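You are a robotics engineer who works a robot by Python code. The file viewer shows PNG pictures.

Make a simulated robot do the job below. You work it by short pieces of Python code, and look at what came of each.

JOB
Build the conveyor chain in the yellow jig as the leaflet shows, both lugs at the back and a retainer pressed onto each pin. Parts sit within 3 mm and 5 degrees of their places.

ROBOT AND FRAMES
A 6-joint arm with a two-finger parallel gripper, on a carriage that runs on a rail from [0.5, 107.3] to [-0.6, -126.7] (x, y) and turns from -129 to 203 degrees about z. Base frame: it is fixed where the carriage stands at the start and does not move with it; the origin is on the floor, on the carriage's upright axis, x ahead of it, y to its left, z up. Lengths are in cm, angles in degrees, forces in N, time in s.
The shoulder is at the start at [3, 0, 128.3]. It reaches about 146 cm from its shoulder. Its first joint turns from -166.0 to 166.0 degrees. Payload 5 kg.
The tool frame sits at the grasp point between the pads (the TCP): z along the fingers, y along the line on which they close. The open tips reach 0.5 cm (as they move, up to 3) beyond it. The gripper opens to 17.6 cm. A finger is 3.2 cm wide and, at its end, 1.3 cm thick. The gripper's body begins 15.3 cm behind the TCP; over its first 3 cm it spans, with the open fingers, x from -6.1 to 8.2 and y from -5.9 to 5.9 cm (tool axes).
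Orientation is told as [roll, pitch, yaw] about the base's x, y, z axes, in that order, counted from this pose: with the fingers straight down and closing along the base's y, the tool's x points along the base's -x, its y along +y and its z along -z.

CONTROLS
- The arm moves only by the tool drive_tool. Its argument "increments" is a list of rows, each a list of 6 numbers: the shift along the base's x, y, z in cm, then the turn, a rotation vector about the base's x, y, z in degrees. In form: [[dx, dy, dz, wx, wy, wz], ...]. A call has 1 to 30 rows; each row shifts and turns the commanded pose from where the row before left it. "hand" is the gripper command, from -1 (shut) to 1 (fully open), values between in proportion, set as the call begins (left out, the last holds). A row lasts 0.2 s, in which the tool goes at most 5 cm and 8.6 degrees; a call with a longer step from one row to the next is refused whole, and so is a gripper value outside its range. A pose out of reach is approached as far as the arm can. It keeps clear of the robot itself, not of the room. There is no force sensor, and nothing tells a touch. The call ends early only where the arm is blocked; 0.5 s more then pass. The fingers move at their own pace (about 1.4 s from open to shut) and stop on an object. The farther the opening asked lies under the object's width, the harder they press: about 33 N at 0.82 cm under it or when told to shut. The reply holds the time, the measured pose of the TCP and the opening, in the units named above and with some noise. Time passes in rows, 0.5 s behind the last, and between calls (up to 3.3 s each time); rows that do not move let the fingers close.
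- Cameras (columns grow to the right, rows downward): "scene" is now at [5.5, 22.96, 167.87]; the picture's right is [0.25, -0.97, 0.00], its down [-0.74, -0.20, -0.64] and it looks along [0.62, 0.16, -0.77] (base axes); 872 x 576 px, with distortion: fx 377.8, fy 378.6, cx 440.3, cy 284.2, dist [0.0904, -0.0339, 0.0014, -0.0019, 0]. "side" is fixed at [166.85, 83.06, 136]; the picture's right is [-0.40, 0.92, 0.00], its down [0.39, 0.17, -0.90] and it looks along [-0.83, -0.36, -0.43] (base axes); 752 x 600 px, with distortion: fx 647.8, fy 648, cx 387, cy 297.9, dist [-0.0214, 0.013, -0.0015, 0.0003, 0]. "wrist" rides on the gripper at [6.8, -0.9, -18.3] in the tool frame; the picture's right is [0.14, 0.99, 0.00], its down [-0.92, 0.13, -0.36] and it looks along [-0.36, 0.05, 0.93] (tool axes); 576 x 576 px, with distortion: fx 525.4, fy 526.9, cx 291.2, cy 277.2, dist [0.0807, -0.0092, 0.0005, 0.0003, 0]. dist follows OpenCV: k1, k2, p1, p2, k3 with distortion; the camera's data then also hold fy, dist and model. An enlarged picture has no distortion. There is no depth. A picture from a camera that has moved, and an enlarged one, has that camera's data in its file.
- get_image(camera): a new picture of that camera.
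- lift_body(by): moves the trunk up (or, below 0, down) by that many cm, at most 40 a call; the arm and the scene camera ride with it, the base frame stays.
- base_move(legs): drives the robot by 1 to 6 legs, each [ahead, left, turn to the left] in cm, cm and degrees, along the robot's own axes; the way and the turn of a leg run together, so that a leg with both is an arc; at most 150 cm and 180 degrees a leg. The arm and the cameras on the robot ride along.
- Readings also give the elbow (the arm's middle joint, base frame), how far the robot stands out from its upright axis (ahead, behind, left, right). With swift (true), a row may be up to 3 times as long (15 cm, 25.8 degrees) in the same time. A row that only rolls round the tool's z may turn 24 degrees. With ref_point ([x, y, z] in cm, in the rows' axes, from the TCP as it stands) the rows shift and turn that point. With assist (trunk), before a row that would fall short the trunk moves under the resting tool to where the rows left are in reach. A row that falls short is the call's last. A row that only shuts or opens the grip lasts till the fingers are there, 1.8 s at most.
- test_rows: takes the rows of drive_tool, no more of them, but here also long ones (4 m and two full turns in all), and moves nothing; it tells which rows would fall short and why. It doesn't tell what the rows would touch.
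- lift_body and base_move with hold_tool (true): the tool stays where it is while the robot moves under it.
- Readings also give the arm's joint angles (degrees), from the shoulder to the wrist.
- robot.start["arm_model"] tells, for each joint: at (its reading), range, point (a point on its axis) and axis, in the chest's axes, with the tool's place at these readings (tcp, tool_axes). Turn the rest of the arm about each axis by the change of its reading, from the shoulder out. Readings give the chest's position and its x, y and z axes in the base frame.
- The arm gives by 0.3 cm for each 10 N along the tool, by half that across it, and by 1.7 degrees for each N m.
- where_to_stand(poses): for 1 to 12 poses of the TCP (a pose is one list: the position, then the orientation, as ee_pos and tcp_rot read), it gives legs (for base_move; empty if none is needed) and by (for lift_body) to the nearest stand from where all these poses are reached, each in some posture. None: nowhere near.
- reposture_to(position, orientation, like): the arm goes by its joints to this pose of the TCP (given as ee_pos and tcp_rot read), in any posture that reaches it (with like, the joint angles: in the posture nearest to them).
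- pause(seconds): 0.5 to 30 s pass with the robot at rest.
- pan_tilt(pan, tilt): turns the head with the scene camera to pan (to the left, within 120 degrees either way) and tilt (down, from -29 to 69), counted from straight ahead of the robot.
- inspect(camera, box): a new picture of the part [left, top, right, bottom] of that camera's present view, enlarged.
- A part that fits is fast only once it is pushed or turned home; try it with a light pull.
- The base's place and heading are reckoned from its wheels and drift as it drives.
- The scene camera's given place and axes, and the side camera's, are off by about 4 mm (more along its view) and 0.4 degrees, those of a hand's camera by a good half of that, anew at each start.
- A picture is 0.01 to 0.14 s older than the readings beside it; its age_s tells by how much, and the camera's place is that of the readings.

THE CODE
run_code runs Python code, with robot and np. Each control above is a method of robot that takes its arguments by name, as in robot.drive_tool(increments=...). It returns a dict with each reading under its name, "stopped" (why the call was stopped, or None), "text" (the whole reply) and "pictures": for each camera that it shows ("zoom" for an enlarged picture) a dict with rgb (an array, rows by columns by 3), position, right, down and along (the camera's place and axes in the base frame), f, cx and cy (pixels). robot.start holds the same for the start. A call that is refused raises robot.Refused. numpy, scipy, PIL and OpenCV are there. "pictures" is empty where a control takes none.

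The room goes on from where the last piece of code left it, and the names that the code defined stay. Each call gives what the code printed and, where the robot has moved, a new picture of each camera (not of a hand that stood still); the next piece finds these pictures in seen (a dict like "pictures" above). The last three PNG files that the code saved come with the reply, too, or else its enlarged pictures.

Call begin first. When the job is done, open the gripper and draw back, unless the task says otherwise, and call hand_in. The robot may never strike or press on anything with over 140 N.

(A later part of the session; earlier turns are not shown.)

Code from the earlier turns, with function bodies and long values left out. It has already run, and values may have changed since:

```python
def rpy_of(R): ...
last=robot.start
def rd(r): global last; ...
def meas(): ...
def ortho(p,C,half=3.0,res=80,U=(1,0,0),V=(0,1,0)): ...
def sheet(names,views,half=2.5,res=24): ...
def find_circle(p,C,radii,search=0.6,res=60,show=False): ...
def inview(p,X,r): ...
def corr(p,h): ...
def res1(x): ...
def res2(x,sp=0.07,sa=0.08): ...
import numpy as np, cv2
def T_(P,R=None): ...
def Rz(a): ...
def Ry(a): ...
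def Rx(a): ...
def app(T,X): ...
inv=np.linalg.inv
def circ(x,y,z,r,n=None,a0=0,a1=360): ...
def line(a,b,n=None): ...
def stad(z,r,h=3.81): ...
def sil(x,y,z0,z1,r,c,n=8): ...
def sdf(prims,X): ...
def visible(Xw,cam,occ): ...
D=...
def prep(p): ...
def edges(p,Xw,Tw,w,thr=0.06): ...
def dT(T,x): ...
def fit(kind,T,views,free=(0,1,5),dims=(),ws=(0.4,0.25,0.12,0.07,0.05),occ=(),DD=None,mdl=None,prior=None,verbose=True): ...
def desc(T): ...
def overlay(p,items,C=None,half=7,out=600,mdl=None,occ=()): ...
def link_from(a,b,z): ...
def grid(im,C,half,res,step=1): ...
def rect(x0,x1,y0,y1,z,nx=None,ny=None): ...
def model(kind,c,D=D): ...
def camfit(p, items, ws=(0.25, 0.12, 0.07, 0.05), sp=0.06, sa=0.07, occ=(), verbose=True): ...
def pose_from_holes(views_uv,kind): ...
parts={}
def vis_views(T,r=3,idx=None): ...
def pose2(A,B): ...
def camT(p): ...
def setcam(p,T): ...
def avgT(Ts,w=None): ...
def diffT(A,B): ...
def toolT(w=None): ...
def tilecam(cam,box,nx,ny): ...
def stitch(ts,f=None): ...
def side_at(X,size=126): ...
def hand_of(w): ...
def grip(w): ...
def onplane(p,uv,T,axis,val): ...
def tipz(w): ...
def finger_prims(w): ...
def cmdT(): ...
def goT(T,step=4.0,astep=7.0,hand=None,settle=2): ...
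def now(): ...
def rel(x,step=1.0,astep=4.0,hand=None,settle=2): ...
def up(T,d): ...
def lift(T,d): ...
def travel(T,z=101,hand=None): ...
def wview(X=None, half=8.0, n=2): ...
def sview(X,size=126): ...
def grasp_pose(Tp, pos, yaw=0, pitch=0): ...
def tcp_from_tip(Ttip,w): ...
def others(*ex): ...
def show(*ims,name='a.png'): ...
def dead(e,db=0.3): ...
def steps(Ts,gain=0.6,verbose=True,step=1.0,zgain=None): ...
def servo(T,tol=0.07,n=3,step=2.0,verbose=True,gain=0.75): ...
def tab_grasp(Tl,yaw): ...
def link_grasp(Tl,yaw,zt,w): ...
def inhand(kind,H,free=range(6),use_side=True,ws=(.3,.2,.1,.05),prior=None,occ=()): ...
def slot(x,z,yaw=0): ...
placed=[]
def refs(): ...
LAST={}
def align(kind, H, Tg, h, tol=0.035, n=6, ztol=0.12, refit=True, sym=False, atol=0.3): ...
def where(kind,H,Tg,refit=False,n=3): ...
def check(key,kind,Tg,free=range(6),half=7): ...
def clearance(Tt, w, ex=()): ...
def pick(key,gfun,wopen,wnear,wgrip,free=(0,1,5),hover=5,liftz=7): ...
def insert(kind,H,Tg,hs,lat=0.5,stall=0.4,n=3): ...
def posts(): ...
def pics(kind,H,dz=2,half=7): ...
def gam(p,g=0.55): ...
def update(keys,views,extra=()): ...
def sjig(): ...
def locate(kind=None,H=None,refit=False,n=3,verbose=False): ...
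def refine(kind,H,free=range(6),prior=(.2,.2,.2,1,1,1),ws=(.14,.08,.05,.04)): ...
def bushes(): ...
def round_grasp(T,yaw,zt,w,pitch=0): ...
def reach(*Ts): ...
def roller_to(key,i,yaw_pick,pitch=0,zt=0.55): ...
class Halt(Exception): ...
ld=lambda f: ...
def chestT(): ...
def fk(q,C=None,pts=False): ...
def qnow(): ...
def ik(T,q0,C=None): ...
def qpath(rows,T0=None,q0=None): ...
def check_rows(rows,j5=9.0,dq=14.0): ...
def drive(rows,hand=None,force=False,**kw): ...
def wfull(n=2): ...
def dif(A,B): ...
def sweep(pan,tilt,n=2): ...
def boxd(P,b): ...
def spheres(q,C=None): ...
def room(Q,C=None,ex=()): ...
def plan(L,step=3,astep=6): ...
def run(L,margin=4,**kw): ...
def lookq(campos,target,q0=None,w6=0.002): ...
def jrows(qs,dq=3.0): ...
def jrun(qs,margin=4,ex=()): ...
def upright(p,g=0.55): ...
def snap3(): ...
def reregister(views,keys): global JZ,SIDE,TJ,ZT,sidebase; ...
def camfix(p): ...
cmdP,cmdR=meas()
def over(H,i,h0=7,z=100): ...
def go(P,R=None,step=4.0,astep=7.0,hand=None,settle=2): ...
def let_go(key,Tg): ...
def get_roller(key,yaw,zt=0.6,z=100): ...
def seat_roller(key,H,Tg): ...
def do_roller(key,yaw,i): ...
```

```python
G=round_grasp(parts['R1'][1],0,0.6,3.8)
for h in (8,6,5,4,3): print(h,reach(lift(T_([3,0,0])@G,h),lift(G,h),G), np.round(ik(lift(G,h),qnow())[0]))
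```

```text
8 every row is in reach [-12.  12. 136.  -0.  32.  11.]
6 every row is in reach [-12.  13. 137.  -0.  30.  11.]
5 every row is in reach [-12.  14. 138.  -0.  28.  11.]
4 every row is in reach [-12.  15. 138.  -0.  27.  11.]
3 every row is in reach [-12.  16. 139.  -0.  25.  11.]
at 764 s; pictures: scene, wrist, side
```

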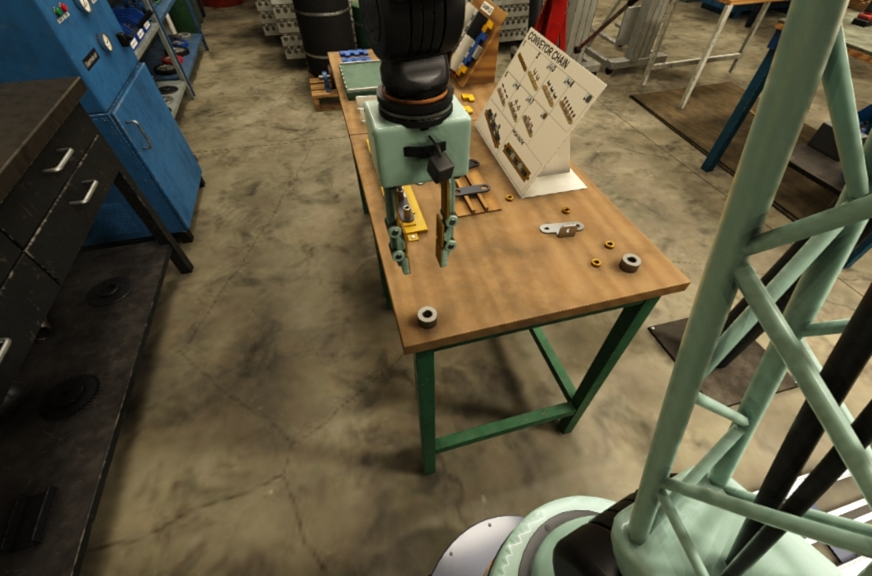

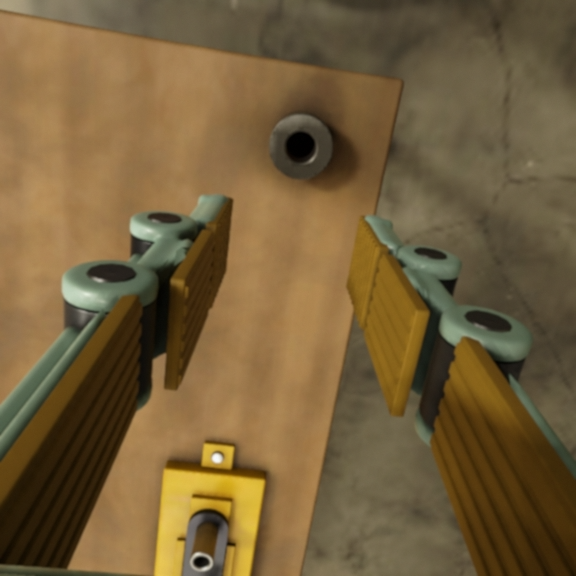

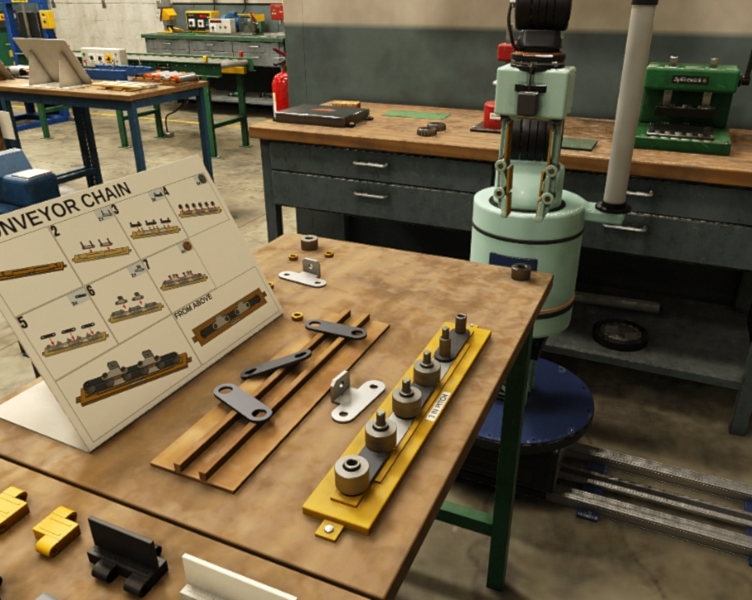

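```python
TRAVZ=101
def travel(T,z=None,hand=None):
    z=TRAVZ if z is None else z
    if cmdP[2]<z-0.2: go([cmdP[0],cmdP[1],z],step=2.5,settle=0)
    go([T[0,3],T[1,3],max(z,T[2,3])],T[:3,:3],hand=hand,settle=0)
    return goT(T,step=2.5)
goT(lift(T_([3,0,0])@G,5),step=2)
TRAVZ=93
try: H=pick('R1',lambda T:round_grasp(T,0,0.6,3.8,0),5.2,4.0,2.8,free=(0,1),liftz=4)
finally: TRAVZ=101
assert abs(last['grip_width']-3.77)<0.15
rel([10,0,4],step=2,settle=0)
def put_roller(key,H,i):
    assert np.abs(rpy_of((T_([100,57,90])@inv(H))[:3,:3])).max()<2
    H,Tg=over(H,i); Gt=Tg@inv(H)
    steps([lift(Gt,d) for d in(5.2,4.9)],verbose=False)
    H=align('roller',H,Tg,4.9,tol=0.14,n=3,refit=False,sym=True,ztol=0.2)
    globals().update(H=H,Tg=Tg)
    return seat_roller(key,H,Tg)
show(*put_roller('R1',H,1))
```

```text
tool [0. 0. 0.] clear [(9.0, 'B1'), (9.0, 'B2'), (9.0, 'B3')]
servo 1 err [-0.04 -0.09 -0.14  0.11  0.19  0.13] bias [ 0.06 -0.16  0.17 -0.11 -0.19 -0.13]
roller [48.90 60.32 84.94 | 0.0 0.0 -0.1] n [113] med 0.008 {}
servo 1 err [ 0.01  0.   -0.05  0.07  0.14  0.07] bias [-0.04 -0.05  0.07 -0.07 -0.14 -0.07]
width 3.76 [ 0.01  0.03 -0.03  0.06  0.15 -0.22]
servo 1 err [-0.01  0.05 -0.05  0.02  0.1   0.02] bias [-0.14 -0.19  0.11 -0.02 -0.1  -0.02]
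roller [86.93 57.59 94.11 | -0.0 -0.0 -0.1] n [113, 95] med 0.007 {}
in hand [0.00 -0.03 3.55 | 180.0 0.1 179.8] -> [-0.10 0.04 3.57 | 179.9 0.3 179.8] 3.76 vis-read [0.06 0.01 0.1 ]
  align 0 err [-0.02 -0.05 -0.01 -0.03 -0.07 -0.  ] vis-read [0.02 0.   0.09]
  align 0 err [ 0.06  0.01  0.05 -0.09 -0.08 -0.  ] vis-read [-0.    0.06  0.11]
  insert 2.7 part-place [ 0.04 -0.06  2.72 -0.01 -0.05 -0.07] push 0.02
  insert 2.2 part-place [ 0.05 -0.07  2.26 -0.04 -0.05 -0.06] push 0.08
  insert 1.2 part-place [-0.04 -0.02  1.17 -0.03 -0.17 -0.05] push 0.05
  insert 0.4 part-place [-0.02  0.06  0.4  -0.03 -0.04 -0.05] push 0.05
  insert 0.03 part-place [-0.02  0.04  0.02 -0.04 -0.06 -0.06] push 0.05
True [-0.02  0.04  0.02 -0.04 -0.06 -0.06]
roller [86.67 57.50 87.06 | 0.2 -0.0 0.0] n [103, 104] med 0.006 {}
R1 in jig frame [-11.60 0.06 1.08 | 0.1 -0.0 0.3] vs place [-0.11  0.03 -0.03  0.16 -0.01  0.  ]
at 795 s; pictures: scene, wrist, side, a.png
```

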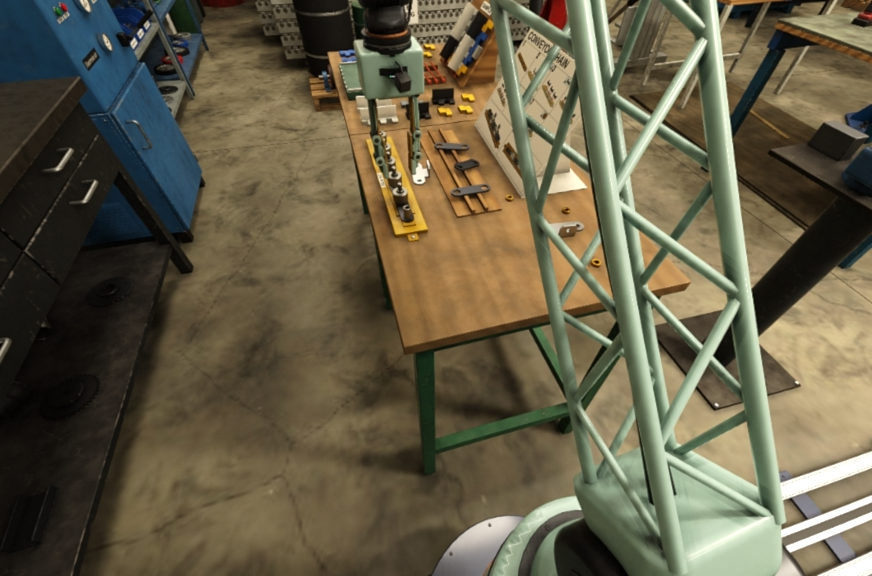

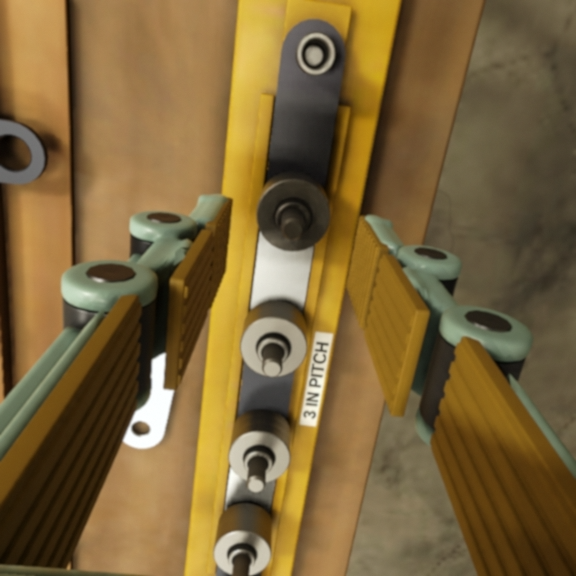

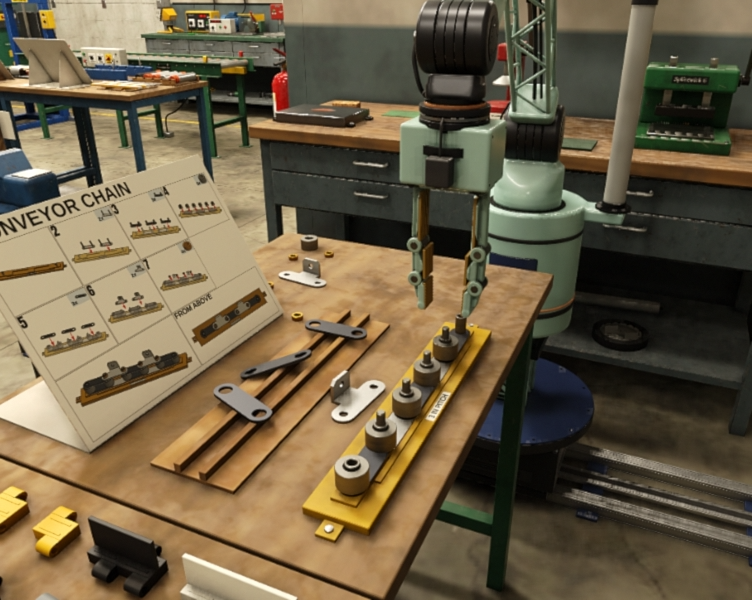

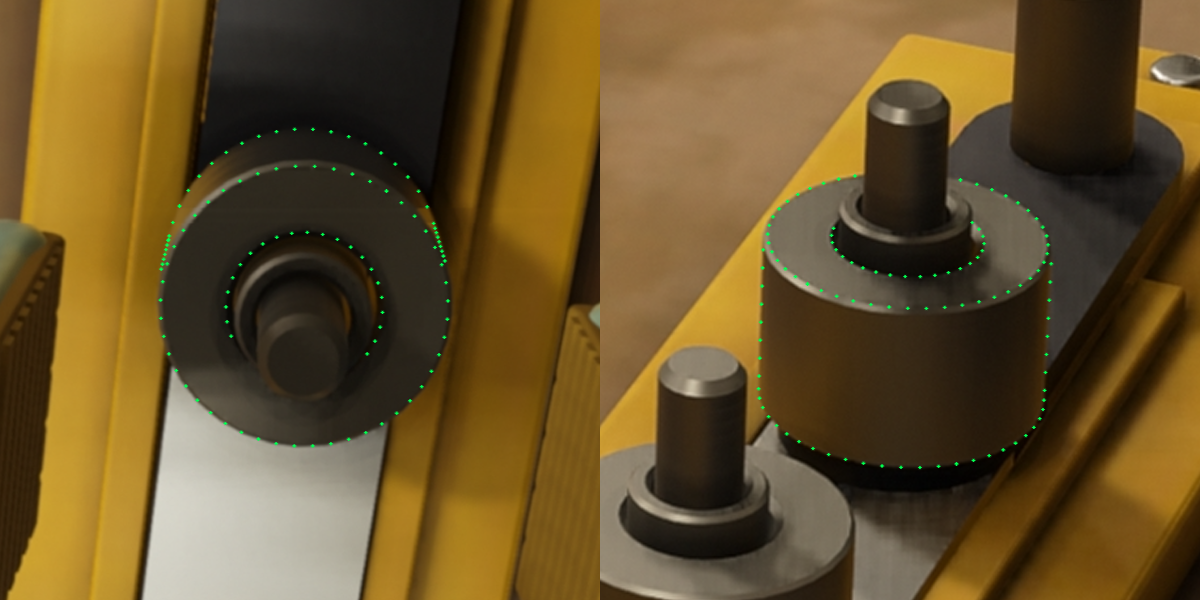

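```python
for y in (0,15,30): print(y,clearance(round_grasp(parts['R6'][1],y,0.6,3.8),5.2,['R6']))
G=round_grasp(parts['R6'][1],15,0.6,3.8)
print(reach(lift(cmdT(),4),lift(G,12),G))
travel(up(G,9),z=100); servo(up(G,9),n=1); print(qnow())
w=wview([55,16,85.5],half=12)
for k in('R6','T1','T2'): parts[k][1]=fit(parts[k][0],parts[k][1],[w],free=(0,1),ws=(.3,.15,.08,.05))
its=[parts[k] for k in('R6','T1','T2')]
show(overlay(w,its,C=[55,16,85.5],half=10,out=800))
```

```text
0 [(1.5, 'T1'), (4.93, 'T2'), (9.0, 'B1')]
15 [(1.88, 'T1'), (4.09, 'T2'), (9.0, 'B1')]
30 [(2.76, 'T1'), (3.21, 'T2'), (8.57, 'L2')]
every row is in reach
servo 1 err [-0.01  0.16 -0.08  0.08  0.17 -0.31] bias [ 0.04 -0.21  0.04 -0.08 -0.24  0.42]
[ 36.7  20.4 119.3  -0.2  40.5 -51.9]
roller [51.46 14.33 84.93 | 0.0 0.0 -0.1] n [115] med 0.010 {}
ret [54.07 20.58 84.93 | 0.0 0.0 -0.1] n [0] med 0.000 {}
ret [58.56 14.48 84.92 | 0.0 0.0 -0.1] n [112] med 0.002 {}
at 800 s; pictures: scene, wrist, side, a.png
```

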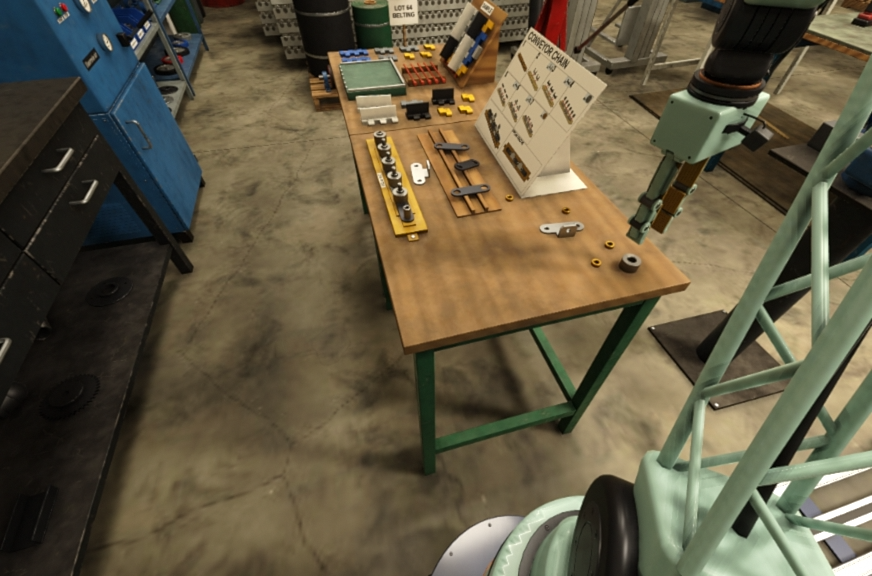

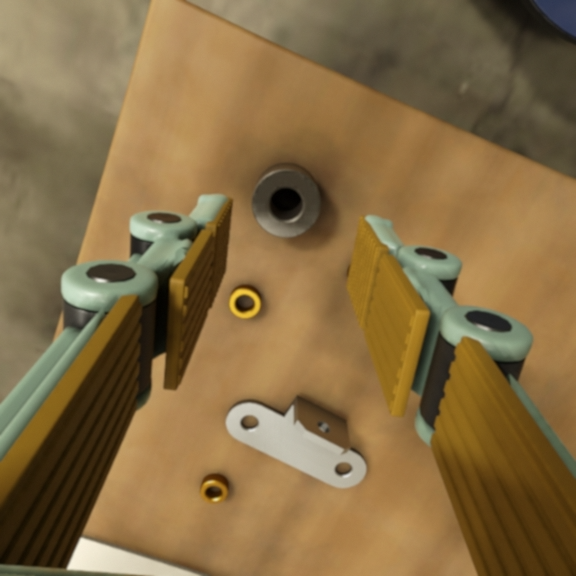

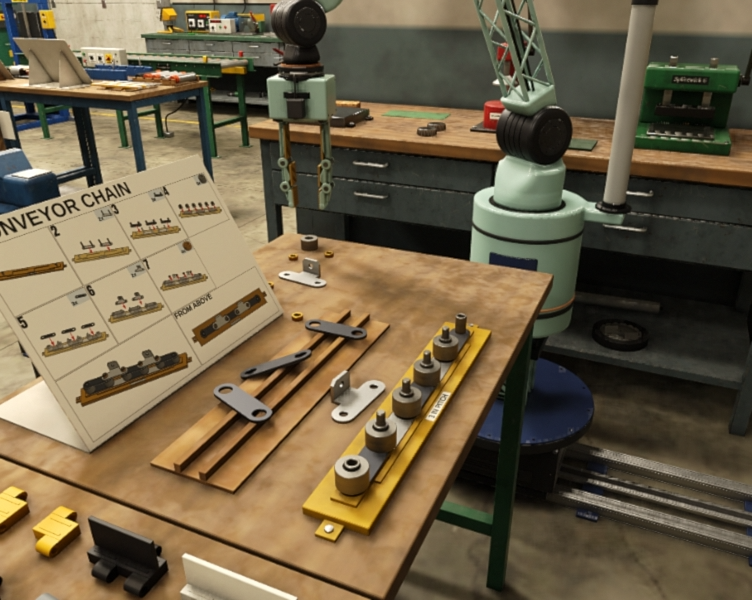

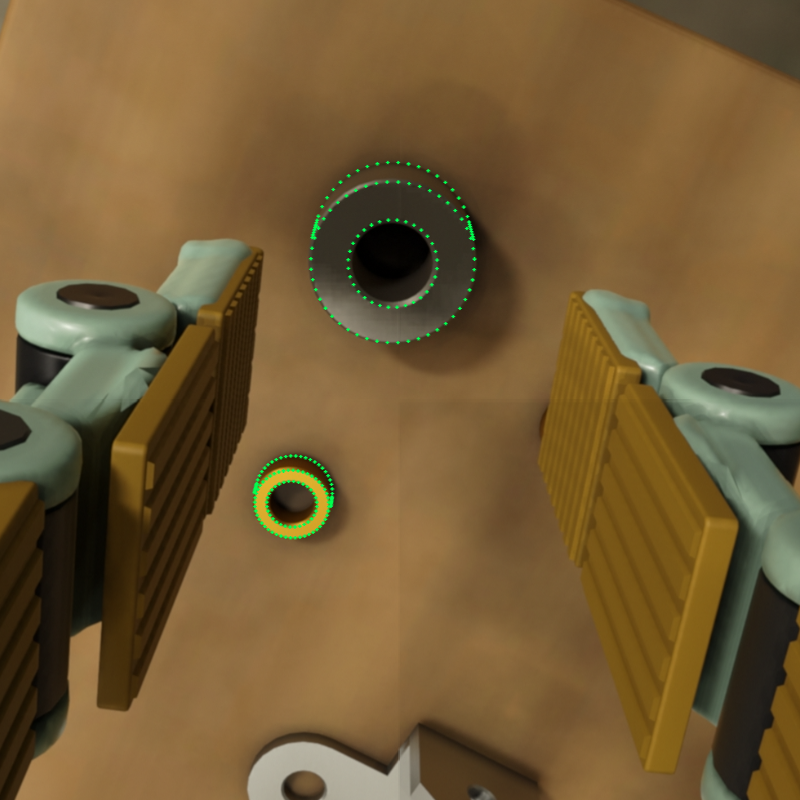

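```python
TRAVZ=95
try: H=get_roller('R6',15)
finally: TRAVZ=101
show(*put_roller('R6',H,0))
```

```text
tool [ 0.  0. 15.] clear [(1.84, 'T1'), (4.11, 'T2'), (9.0, 'B1')]
servo 1 err [ 0.09 -0.06 -0.06 -0.    0.22  0.21] bias [ 0.02 -0.1   0.07  0.   -0.26 -0.05]
roller [51.48 14.18 84.93 | 0.0 0.0 -0.1] n [117] med 0.011 {}
servo 2 err [-0.12  0.01  0.06 -0.09 -0.14  0.21] bias [ 0.15 -0.06  0.04  0.09 -0.03 -0.08]
width 3.75 [-0.11  0.01  0.06 -0.15 -0.16  0.21]
H [-0.10 -0.02 3.64 | -179.8 -0.1 -179.8]
servo 1 err [ 0.13 -0.   -0.04 -0.11  0.05  0.  ] bias [ 0.1  -0.16  0.15  0.11 -0.05 -0.  ]
roller [79.24 57.55 94.06 | -0.1 0.0 0.0] n [114, 96] med 0.006 {}
in hand [-0.10 -0.02 3.64 | -179.8 -0.1 -179.8] -> [-0.01 0.04 3.64 | -179.8 -0.1 -179.8] 3.75 vis-read [0.03 0.02 0.02]
  align 0 err [ 0.07 -0.01  0.03 -0.2  -0.05 -0.  ] vis-read [-0.02  0.01  0.04]
  align 0 err [-0.13 -0.02  0.07 -0.23 -0.07 -0.  ] vis-read [0.   0.08 0.02]
  align 1 err [-0.02 -0.05  0.13 -0.22 -0.05 -0.  ] vis-read [-0.07  0.03 -0.02]
  insert 2.7 part-place [ 0.04  0.02  2.66 -0.22 -0.07  0.03] push -0.04
  insert 2.2 part-place [ 0.06 -0.08  2.18 -0.11 -0.   -0.02] push -0.06
  insert 1.2 part-place [-0.03 -0.02  1.17 -0.22 -0.03 -0.  ] push -0.09
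  insert 0.4 part-place [ 0.04  0.02  0.43 -0.18 -0.09  0.05] push -0.06
  insert 0.03 part-place [ 0.07  0.04  0.12 -0.23 -0.09  0.05] push 0.03
True [ 0.07  0.04  0.12 -0.23 -0.09  0.05]
roller [79.14 57.53 87.07 | 0.1 -0.1 -0.0] n [111, 102] med 0.009 {}
R6 in jig frame [-19.13 0.05 1.08 | 0.0 -0.1 0.3] vs place [-0.02  0.05 -0.02  0.05 -0.07  0.  ]
at 829 s; pictures: scene, wrist, side, a.png
```

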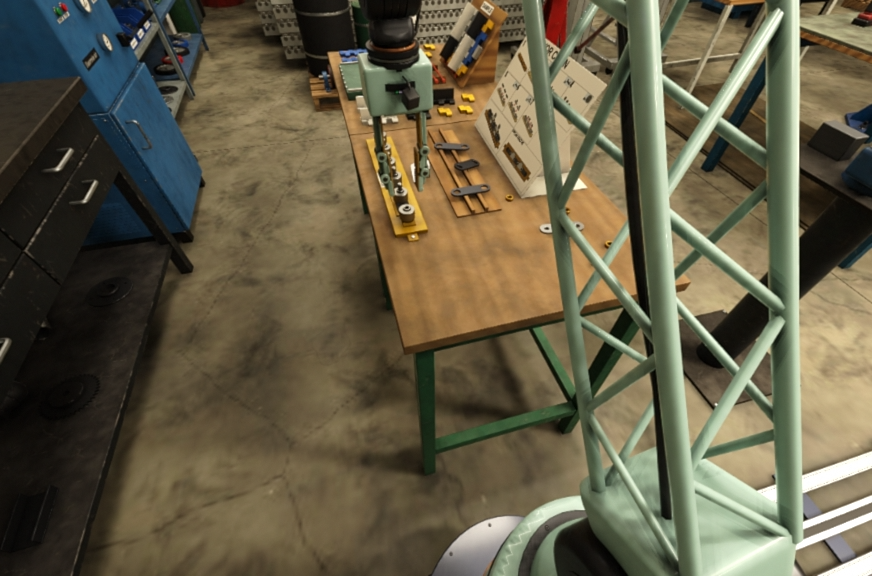

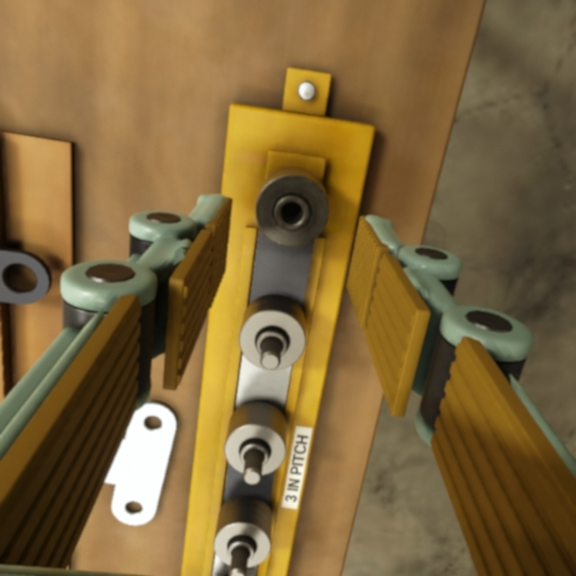

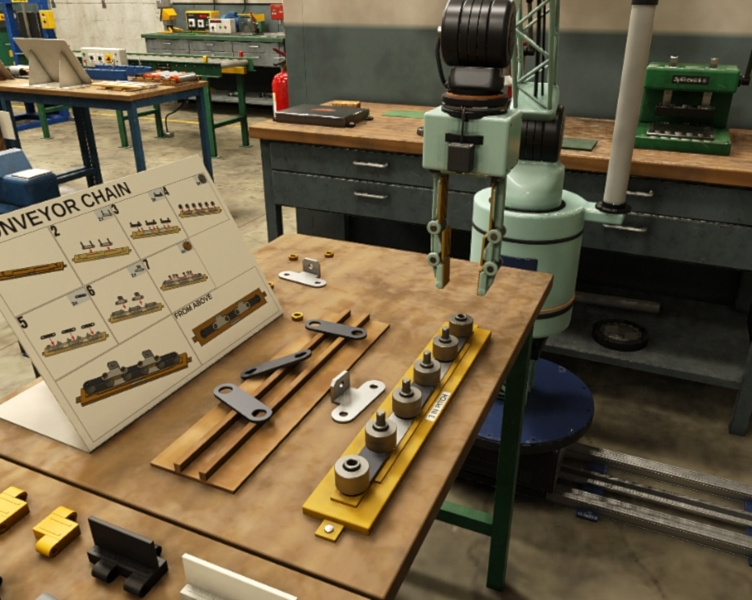

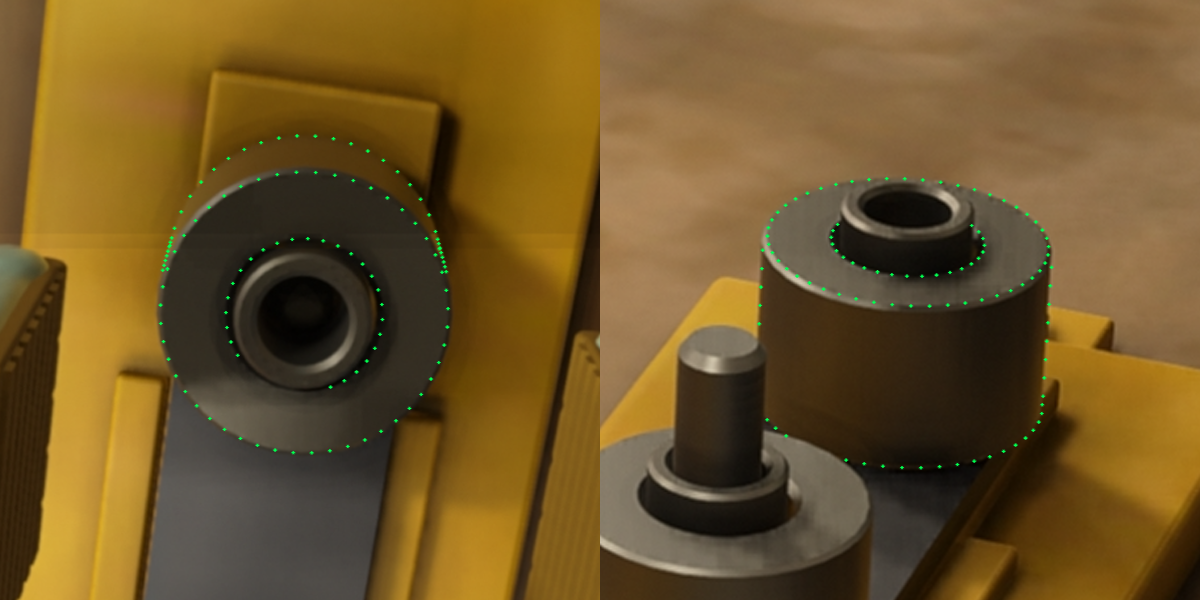

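```python
go([88,50,101],[0,0,0])
r=rd(robot.lift_body(by=19,hold_tool=True)); print(r['stopped'], r['ee_pos']); cmdP,cmdR=meas(); print(qnow())
def plate_grasp(T,yaw=180,z=0.0): return tcp_from_tip(grasp_pose(T,[0,0,z],yaw=yaw),3.2)
G=plate_grasp(parts['I3'][1]); print(rpy_of(G[:3,:3]),ik(G,qnow()))
Gp=plate_grasp(slot(15.24,3.52,180)); print(rpy_of(Gp[:3,:3]),ik(Gp,qnow()),ik(lift(Gp,6),qnow()),ik(lift(Gp,8.5),qnow()))
go([100,45,101],[0,0,-60]); travel(up(G,7)); servo(up(G,7),n=1)
w=wview(parts['I3'][1][:3,3],half=9); s=sview(parts['I3'][1][:3,3])
T=fit('plate',parts['I3'][1],[w,s],free=range(6),ws=(.25,.12,.06,.05)); parts['I3'][1]=T
show(overlay(w,[parts['I3']],half=7),overlay(s,[parts['I3']],half=7))
```

```text
None [87.92, 50.22, 100.77]
[ 0.1 45.4 91.8  0.1 42.9 -0.6]
[   0.34    0.15 -110.51] (array([  7.07,  70.51,  46.65,   0.08,  62.47, 102.73]), np.float64(6.023754082207233e-07))
[ 0.01  0.03 -0.31] (array([-3.75, 75.76, 30.54,  0.02, 73.72,  3.38]), np.float64(0.00023719669795241316)) (array([-3.75, 73.43, 28.69,  0.02, 77.9 ,  3.38]), np.float64(0.000608563614022728)) (array([-3.75, 72.75, 27.23,  0.02, 80.04,  3.38]), np.float64(0.0011989768275668666))
servo 1 err [ 0.07 -0.1   0.1   0.1   0.08  0.  ] bias [ 0.04  0.07 -0.09 -0.1  -0.08 -0.  ]
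plate [109.17 36.99 86.78 | 0.2 0.6 69.8] n [174, 172] med 0.010 {}
at 840 s; pictures: scene, wrist, side, a.png
```

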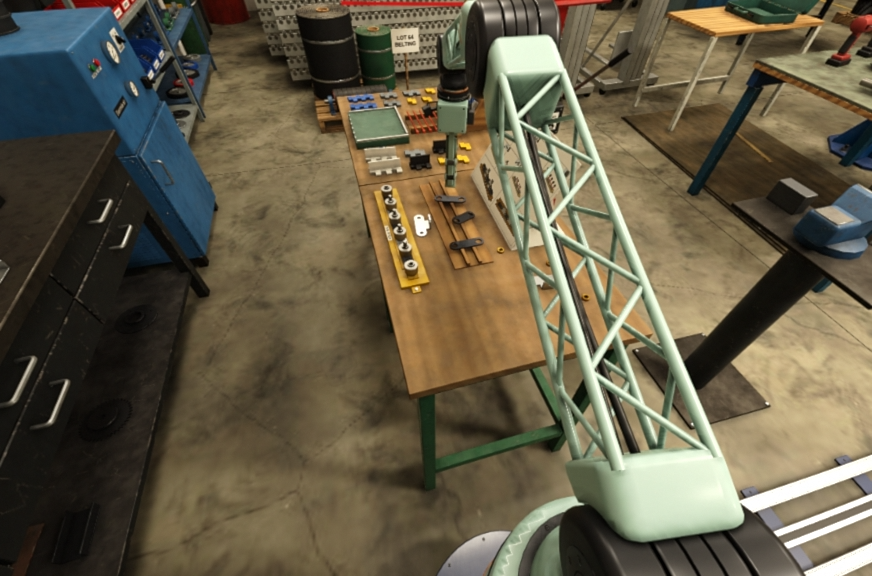

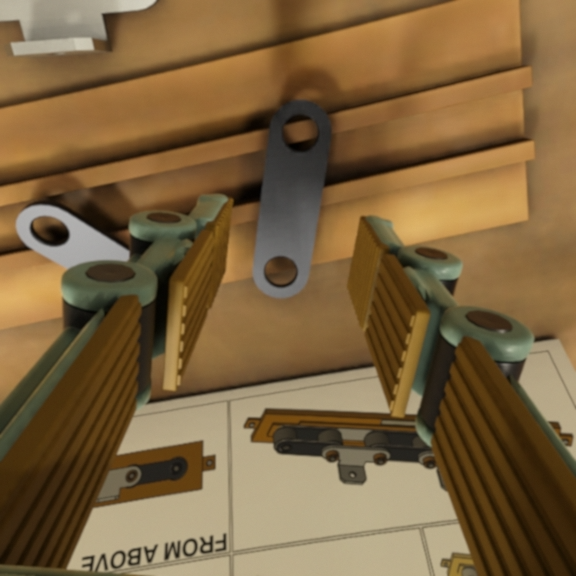

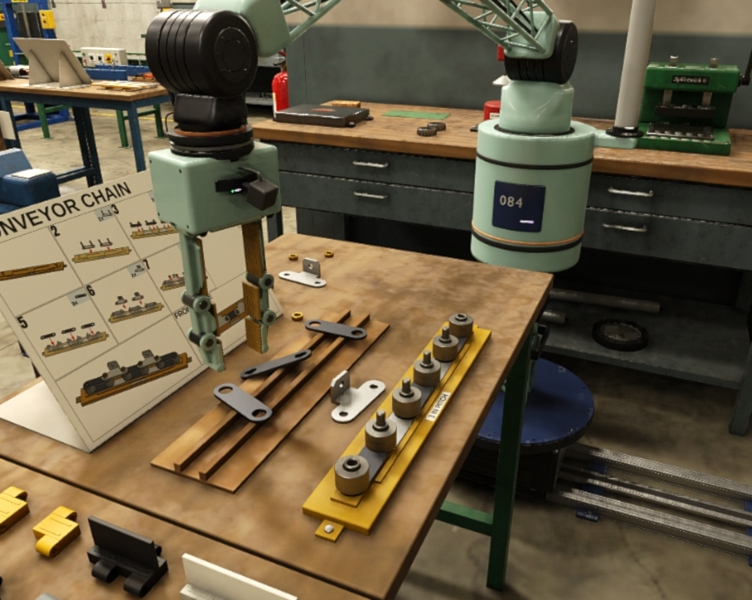

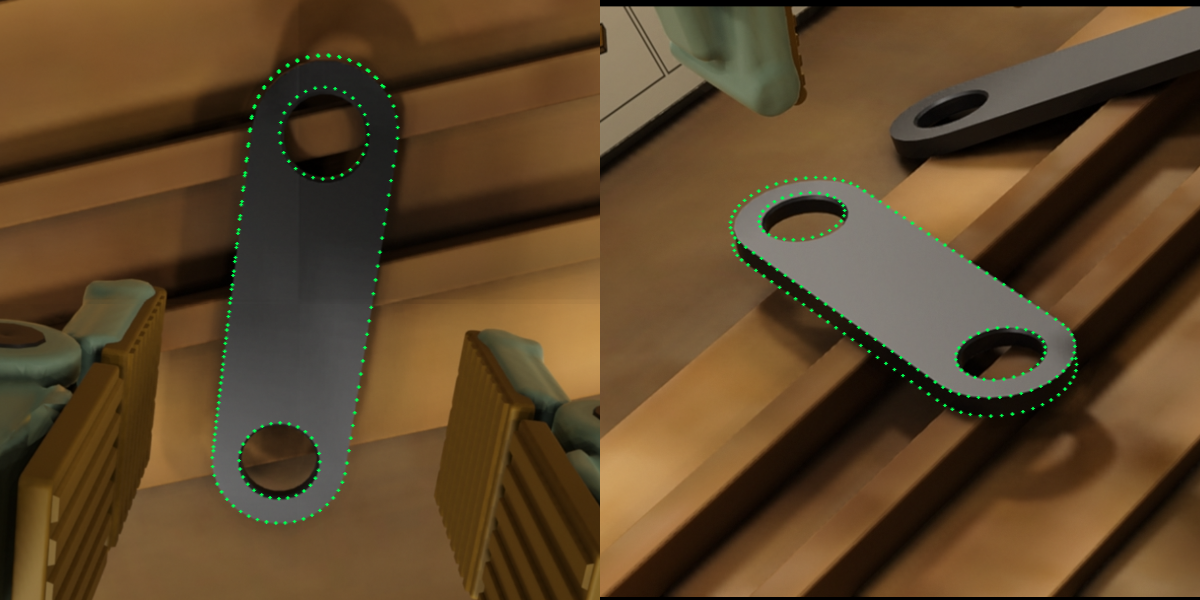

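```python
T0=T_([109.15,37.0,86.68],Rz(69.7))
T=fit('plate',T0,[w,s],free=(0,1,2,5),ws=(.2,.1,.06,.05)); Ts=fit('plate',T0,[s],free=(0,1,5),ws=(.2,.1,.06,.05)); Tw=fit('plate',T0,[w],free=(0,1,2,5),ws=(.2,.1,.06,.05))
parts['I3'][1]=T_([T[0,3],T[1,3],86.70],T[:3,:3])
G=plate_grasp(parts['I3'][1]); grip(5.0)
steps([up(G,d) for d in (4,2.5)],verbose=False)
w=wview(parts['I3'][1][:3,3],half=8); T=fit('plate',parts['I3'][1],[w],free=(0,1,5),ws=(.2,.1,.05)); G=plate_grasp(T)
steps([up(G,d) for d in (1.0,0.4,0.05)]); 
w=wview(T[:3,3],half=8); s=sview(T[:3,3])
show(overlay(w,[('plate',T)],half=6),overlay(s,[('plate',T)],half=5))
```

```text
plate [109.22 37.07 86.79 | 0.0 0.0 69.4] n [153, 194] med 0.006 {}
plate [109.09 36.98 86.68 | 0.0 0.0 69.4] n [194] med 0.006 {}
plate [109.16 36.90 86.65 | 0.0 0.0 69.5] n [190] med 0.006 {}
plate [109.14 36.95 86.70 | 0.0 0.0 69.4] n [190] med 0.009 {}
  step 90.67 err [-0.01 -0.03  0.21  0.19 -0.25  0.09] bias [ 0.11 -0.09 -0.34 -0.17  0.02 -0.05]
  step 90.07 err [ 0.01 -0.03 -0.1   0.11 -0.29  0.04] bias [ 0.1  -0.07 -0.16 -0.09  0.09 -0.  ]
  step 89.72 err [ 0.01 -0.08 -0.02  0.12 -0.18  0.08] bias [ 0.1  -0.01 -0.18 -0.1   0.03 -0.04]
at 845 s; pictures: scene, wrist, side, a.png
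```

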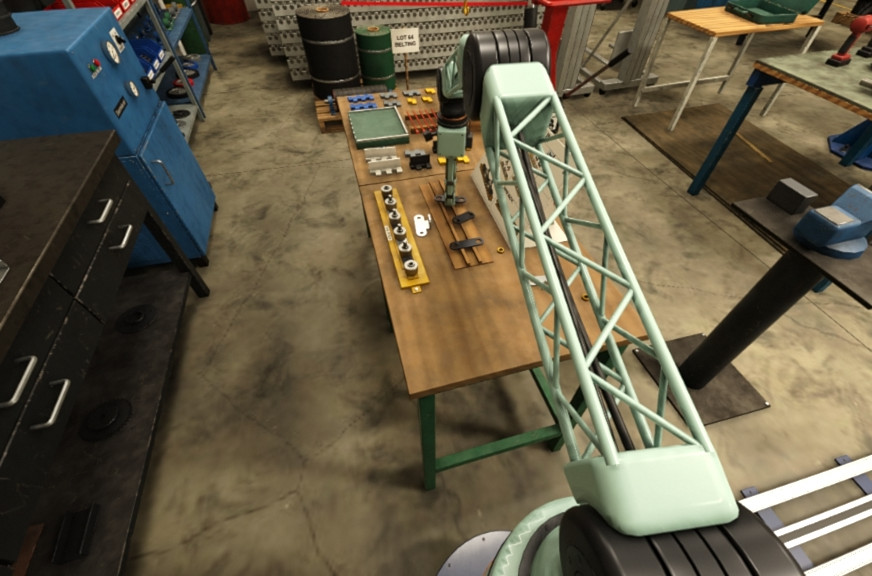

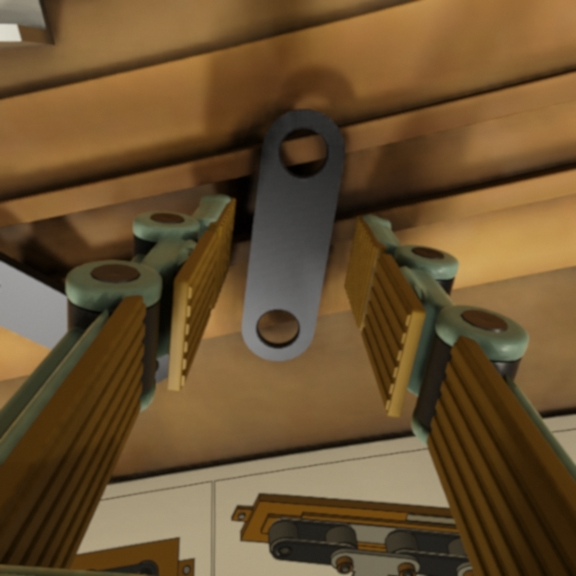

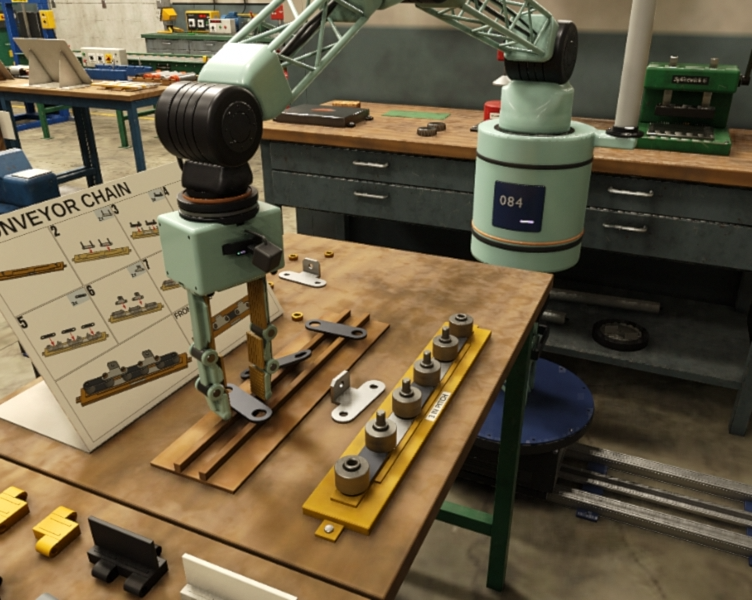

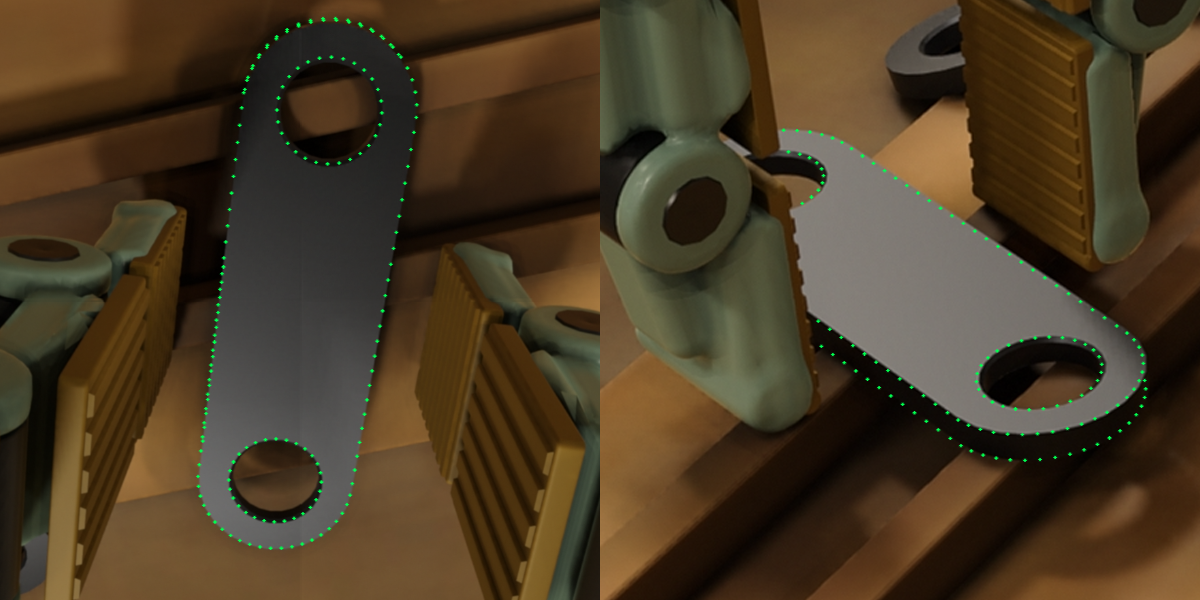

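```python
rel([0,0.03,-0.08],step=0.2); print(diffT(now(),G))
grip(3.6); grip(2.2); r=rd(robot.pause(seconds=0.5)); print(r['grip_width'])
H=inv(now())@T
rel([0,0,1.5],step=0.5,settle=0); rel([0,0,6],step=1.5)
H,ims=inhand('plate',H,ws=(.25,.15,.08,.05)); show(*ims)
```

```text
[ 0.   -0.08  0.03  0.11 -0.16  0.08]
3.21
plate [109.24 37.03 93.96 | 0.2 -0.1 69.4] n [177, 105] med 0.010 {}
in hand [0.07 0.02 2.96 | 180.0 -0.2 -0.1] -> [0.01 0.03 3.02 | -180.0 -0.1 0.0] 3.21
at 851 s; pictures: scene, wrist, side, a.png
```

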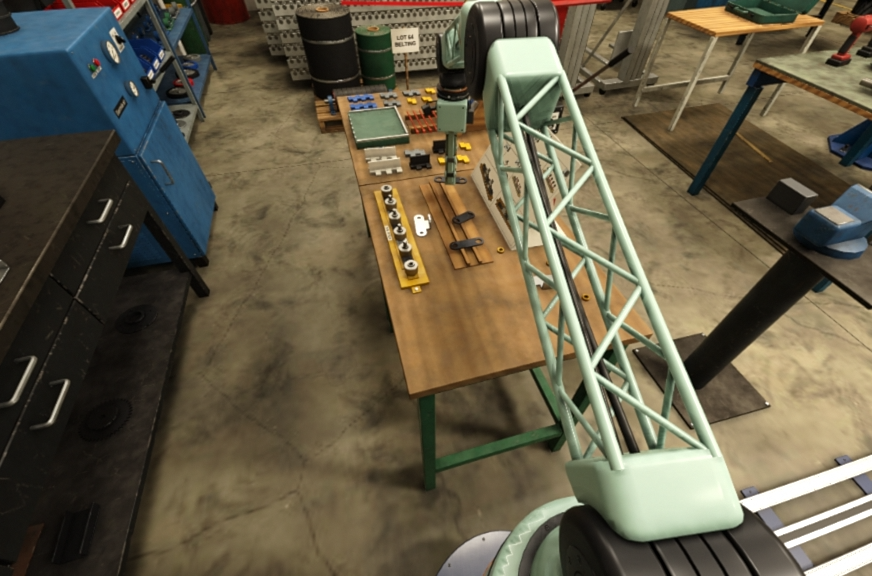

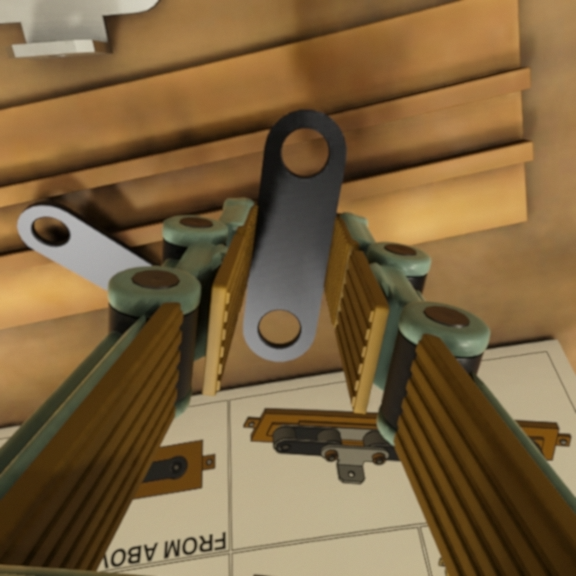

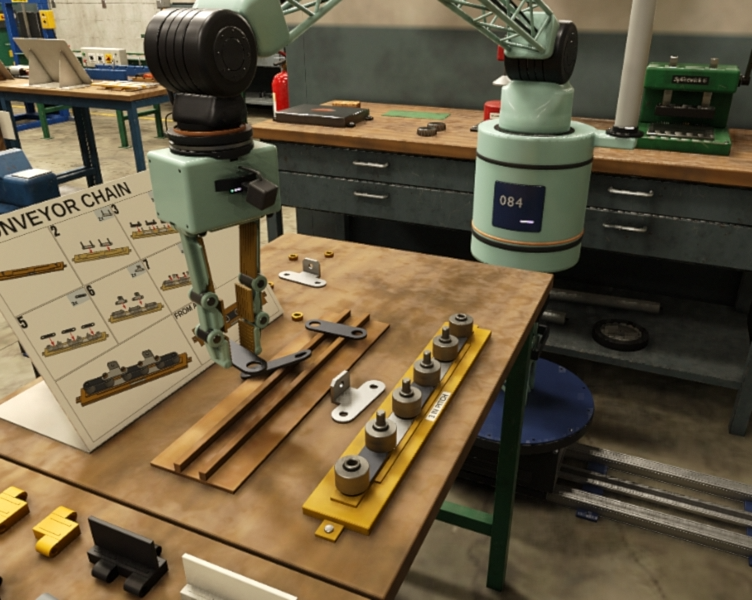

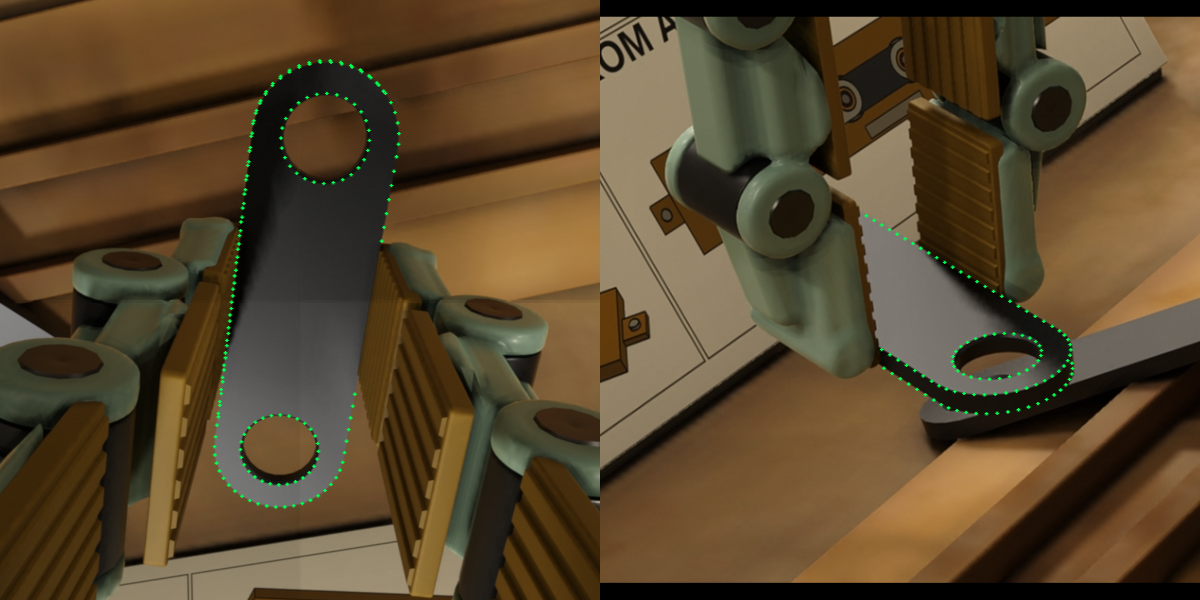

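```python
Tg=slot(15.24,3.52,180); Gt=Tg@inv(H)
go([105,47,99],[0,0,-60]); go([109,52,99],[0,0,0])
Tt,_=locate('plate',H); w=LAST['w']; oc=[(Tt@H,model('plate',np.zeros(3),D)[1])]
s=sview(parts['B3'][1][:3,3]+[0,0,3],size=150)
update(['B3','P1','R4','R5'],[w,s],extra=oc)
occ=[(parts[j][1],model(parts[j][0],np.zeros(3),D)[1]) for j in ['J']+placed if j!='B3']+oc
show(*[overlay(p,[parts['B3']],C=parts['B3'][1][:3,3]+[0,0,3],half=7,out=800,occ=occ) for p in(w,s)])
```

```text
B3 [15.24 -0.04 0.61 | -0.1 0.1 0.1] moved [-0.02  0.   -0.09]
   P1 [7.64 -0.06 0.12 | -0.0 0.1 0.4] moved [ 0.   -0.01  0.1 ]
   R4 [19.07 -0.07 1.12 | 0.0 -0.1 0.3] moved [-0.01  0.01  0.  ]
   R5 [11.46 -0.04 1.13 | -0.1 -0.0 0.3] moved [0. 0. 0.]
at 856 s; pictures: scene, wrist, side, a.png
```

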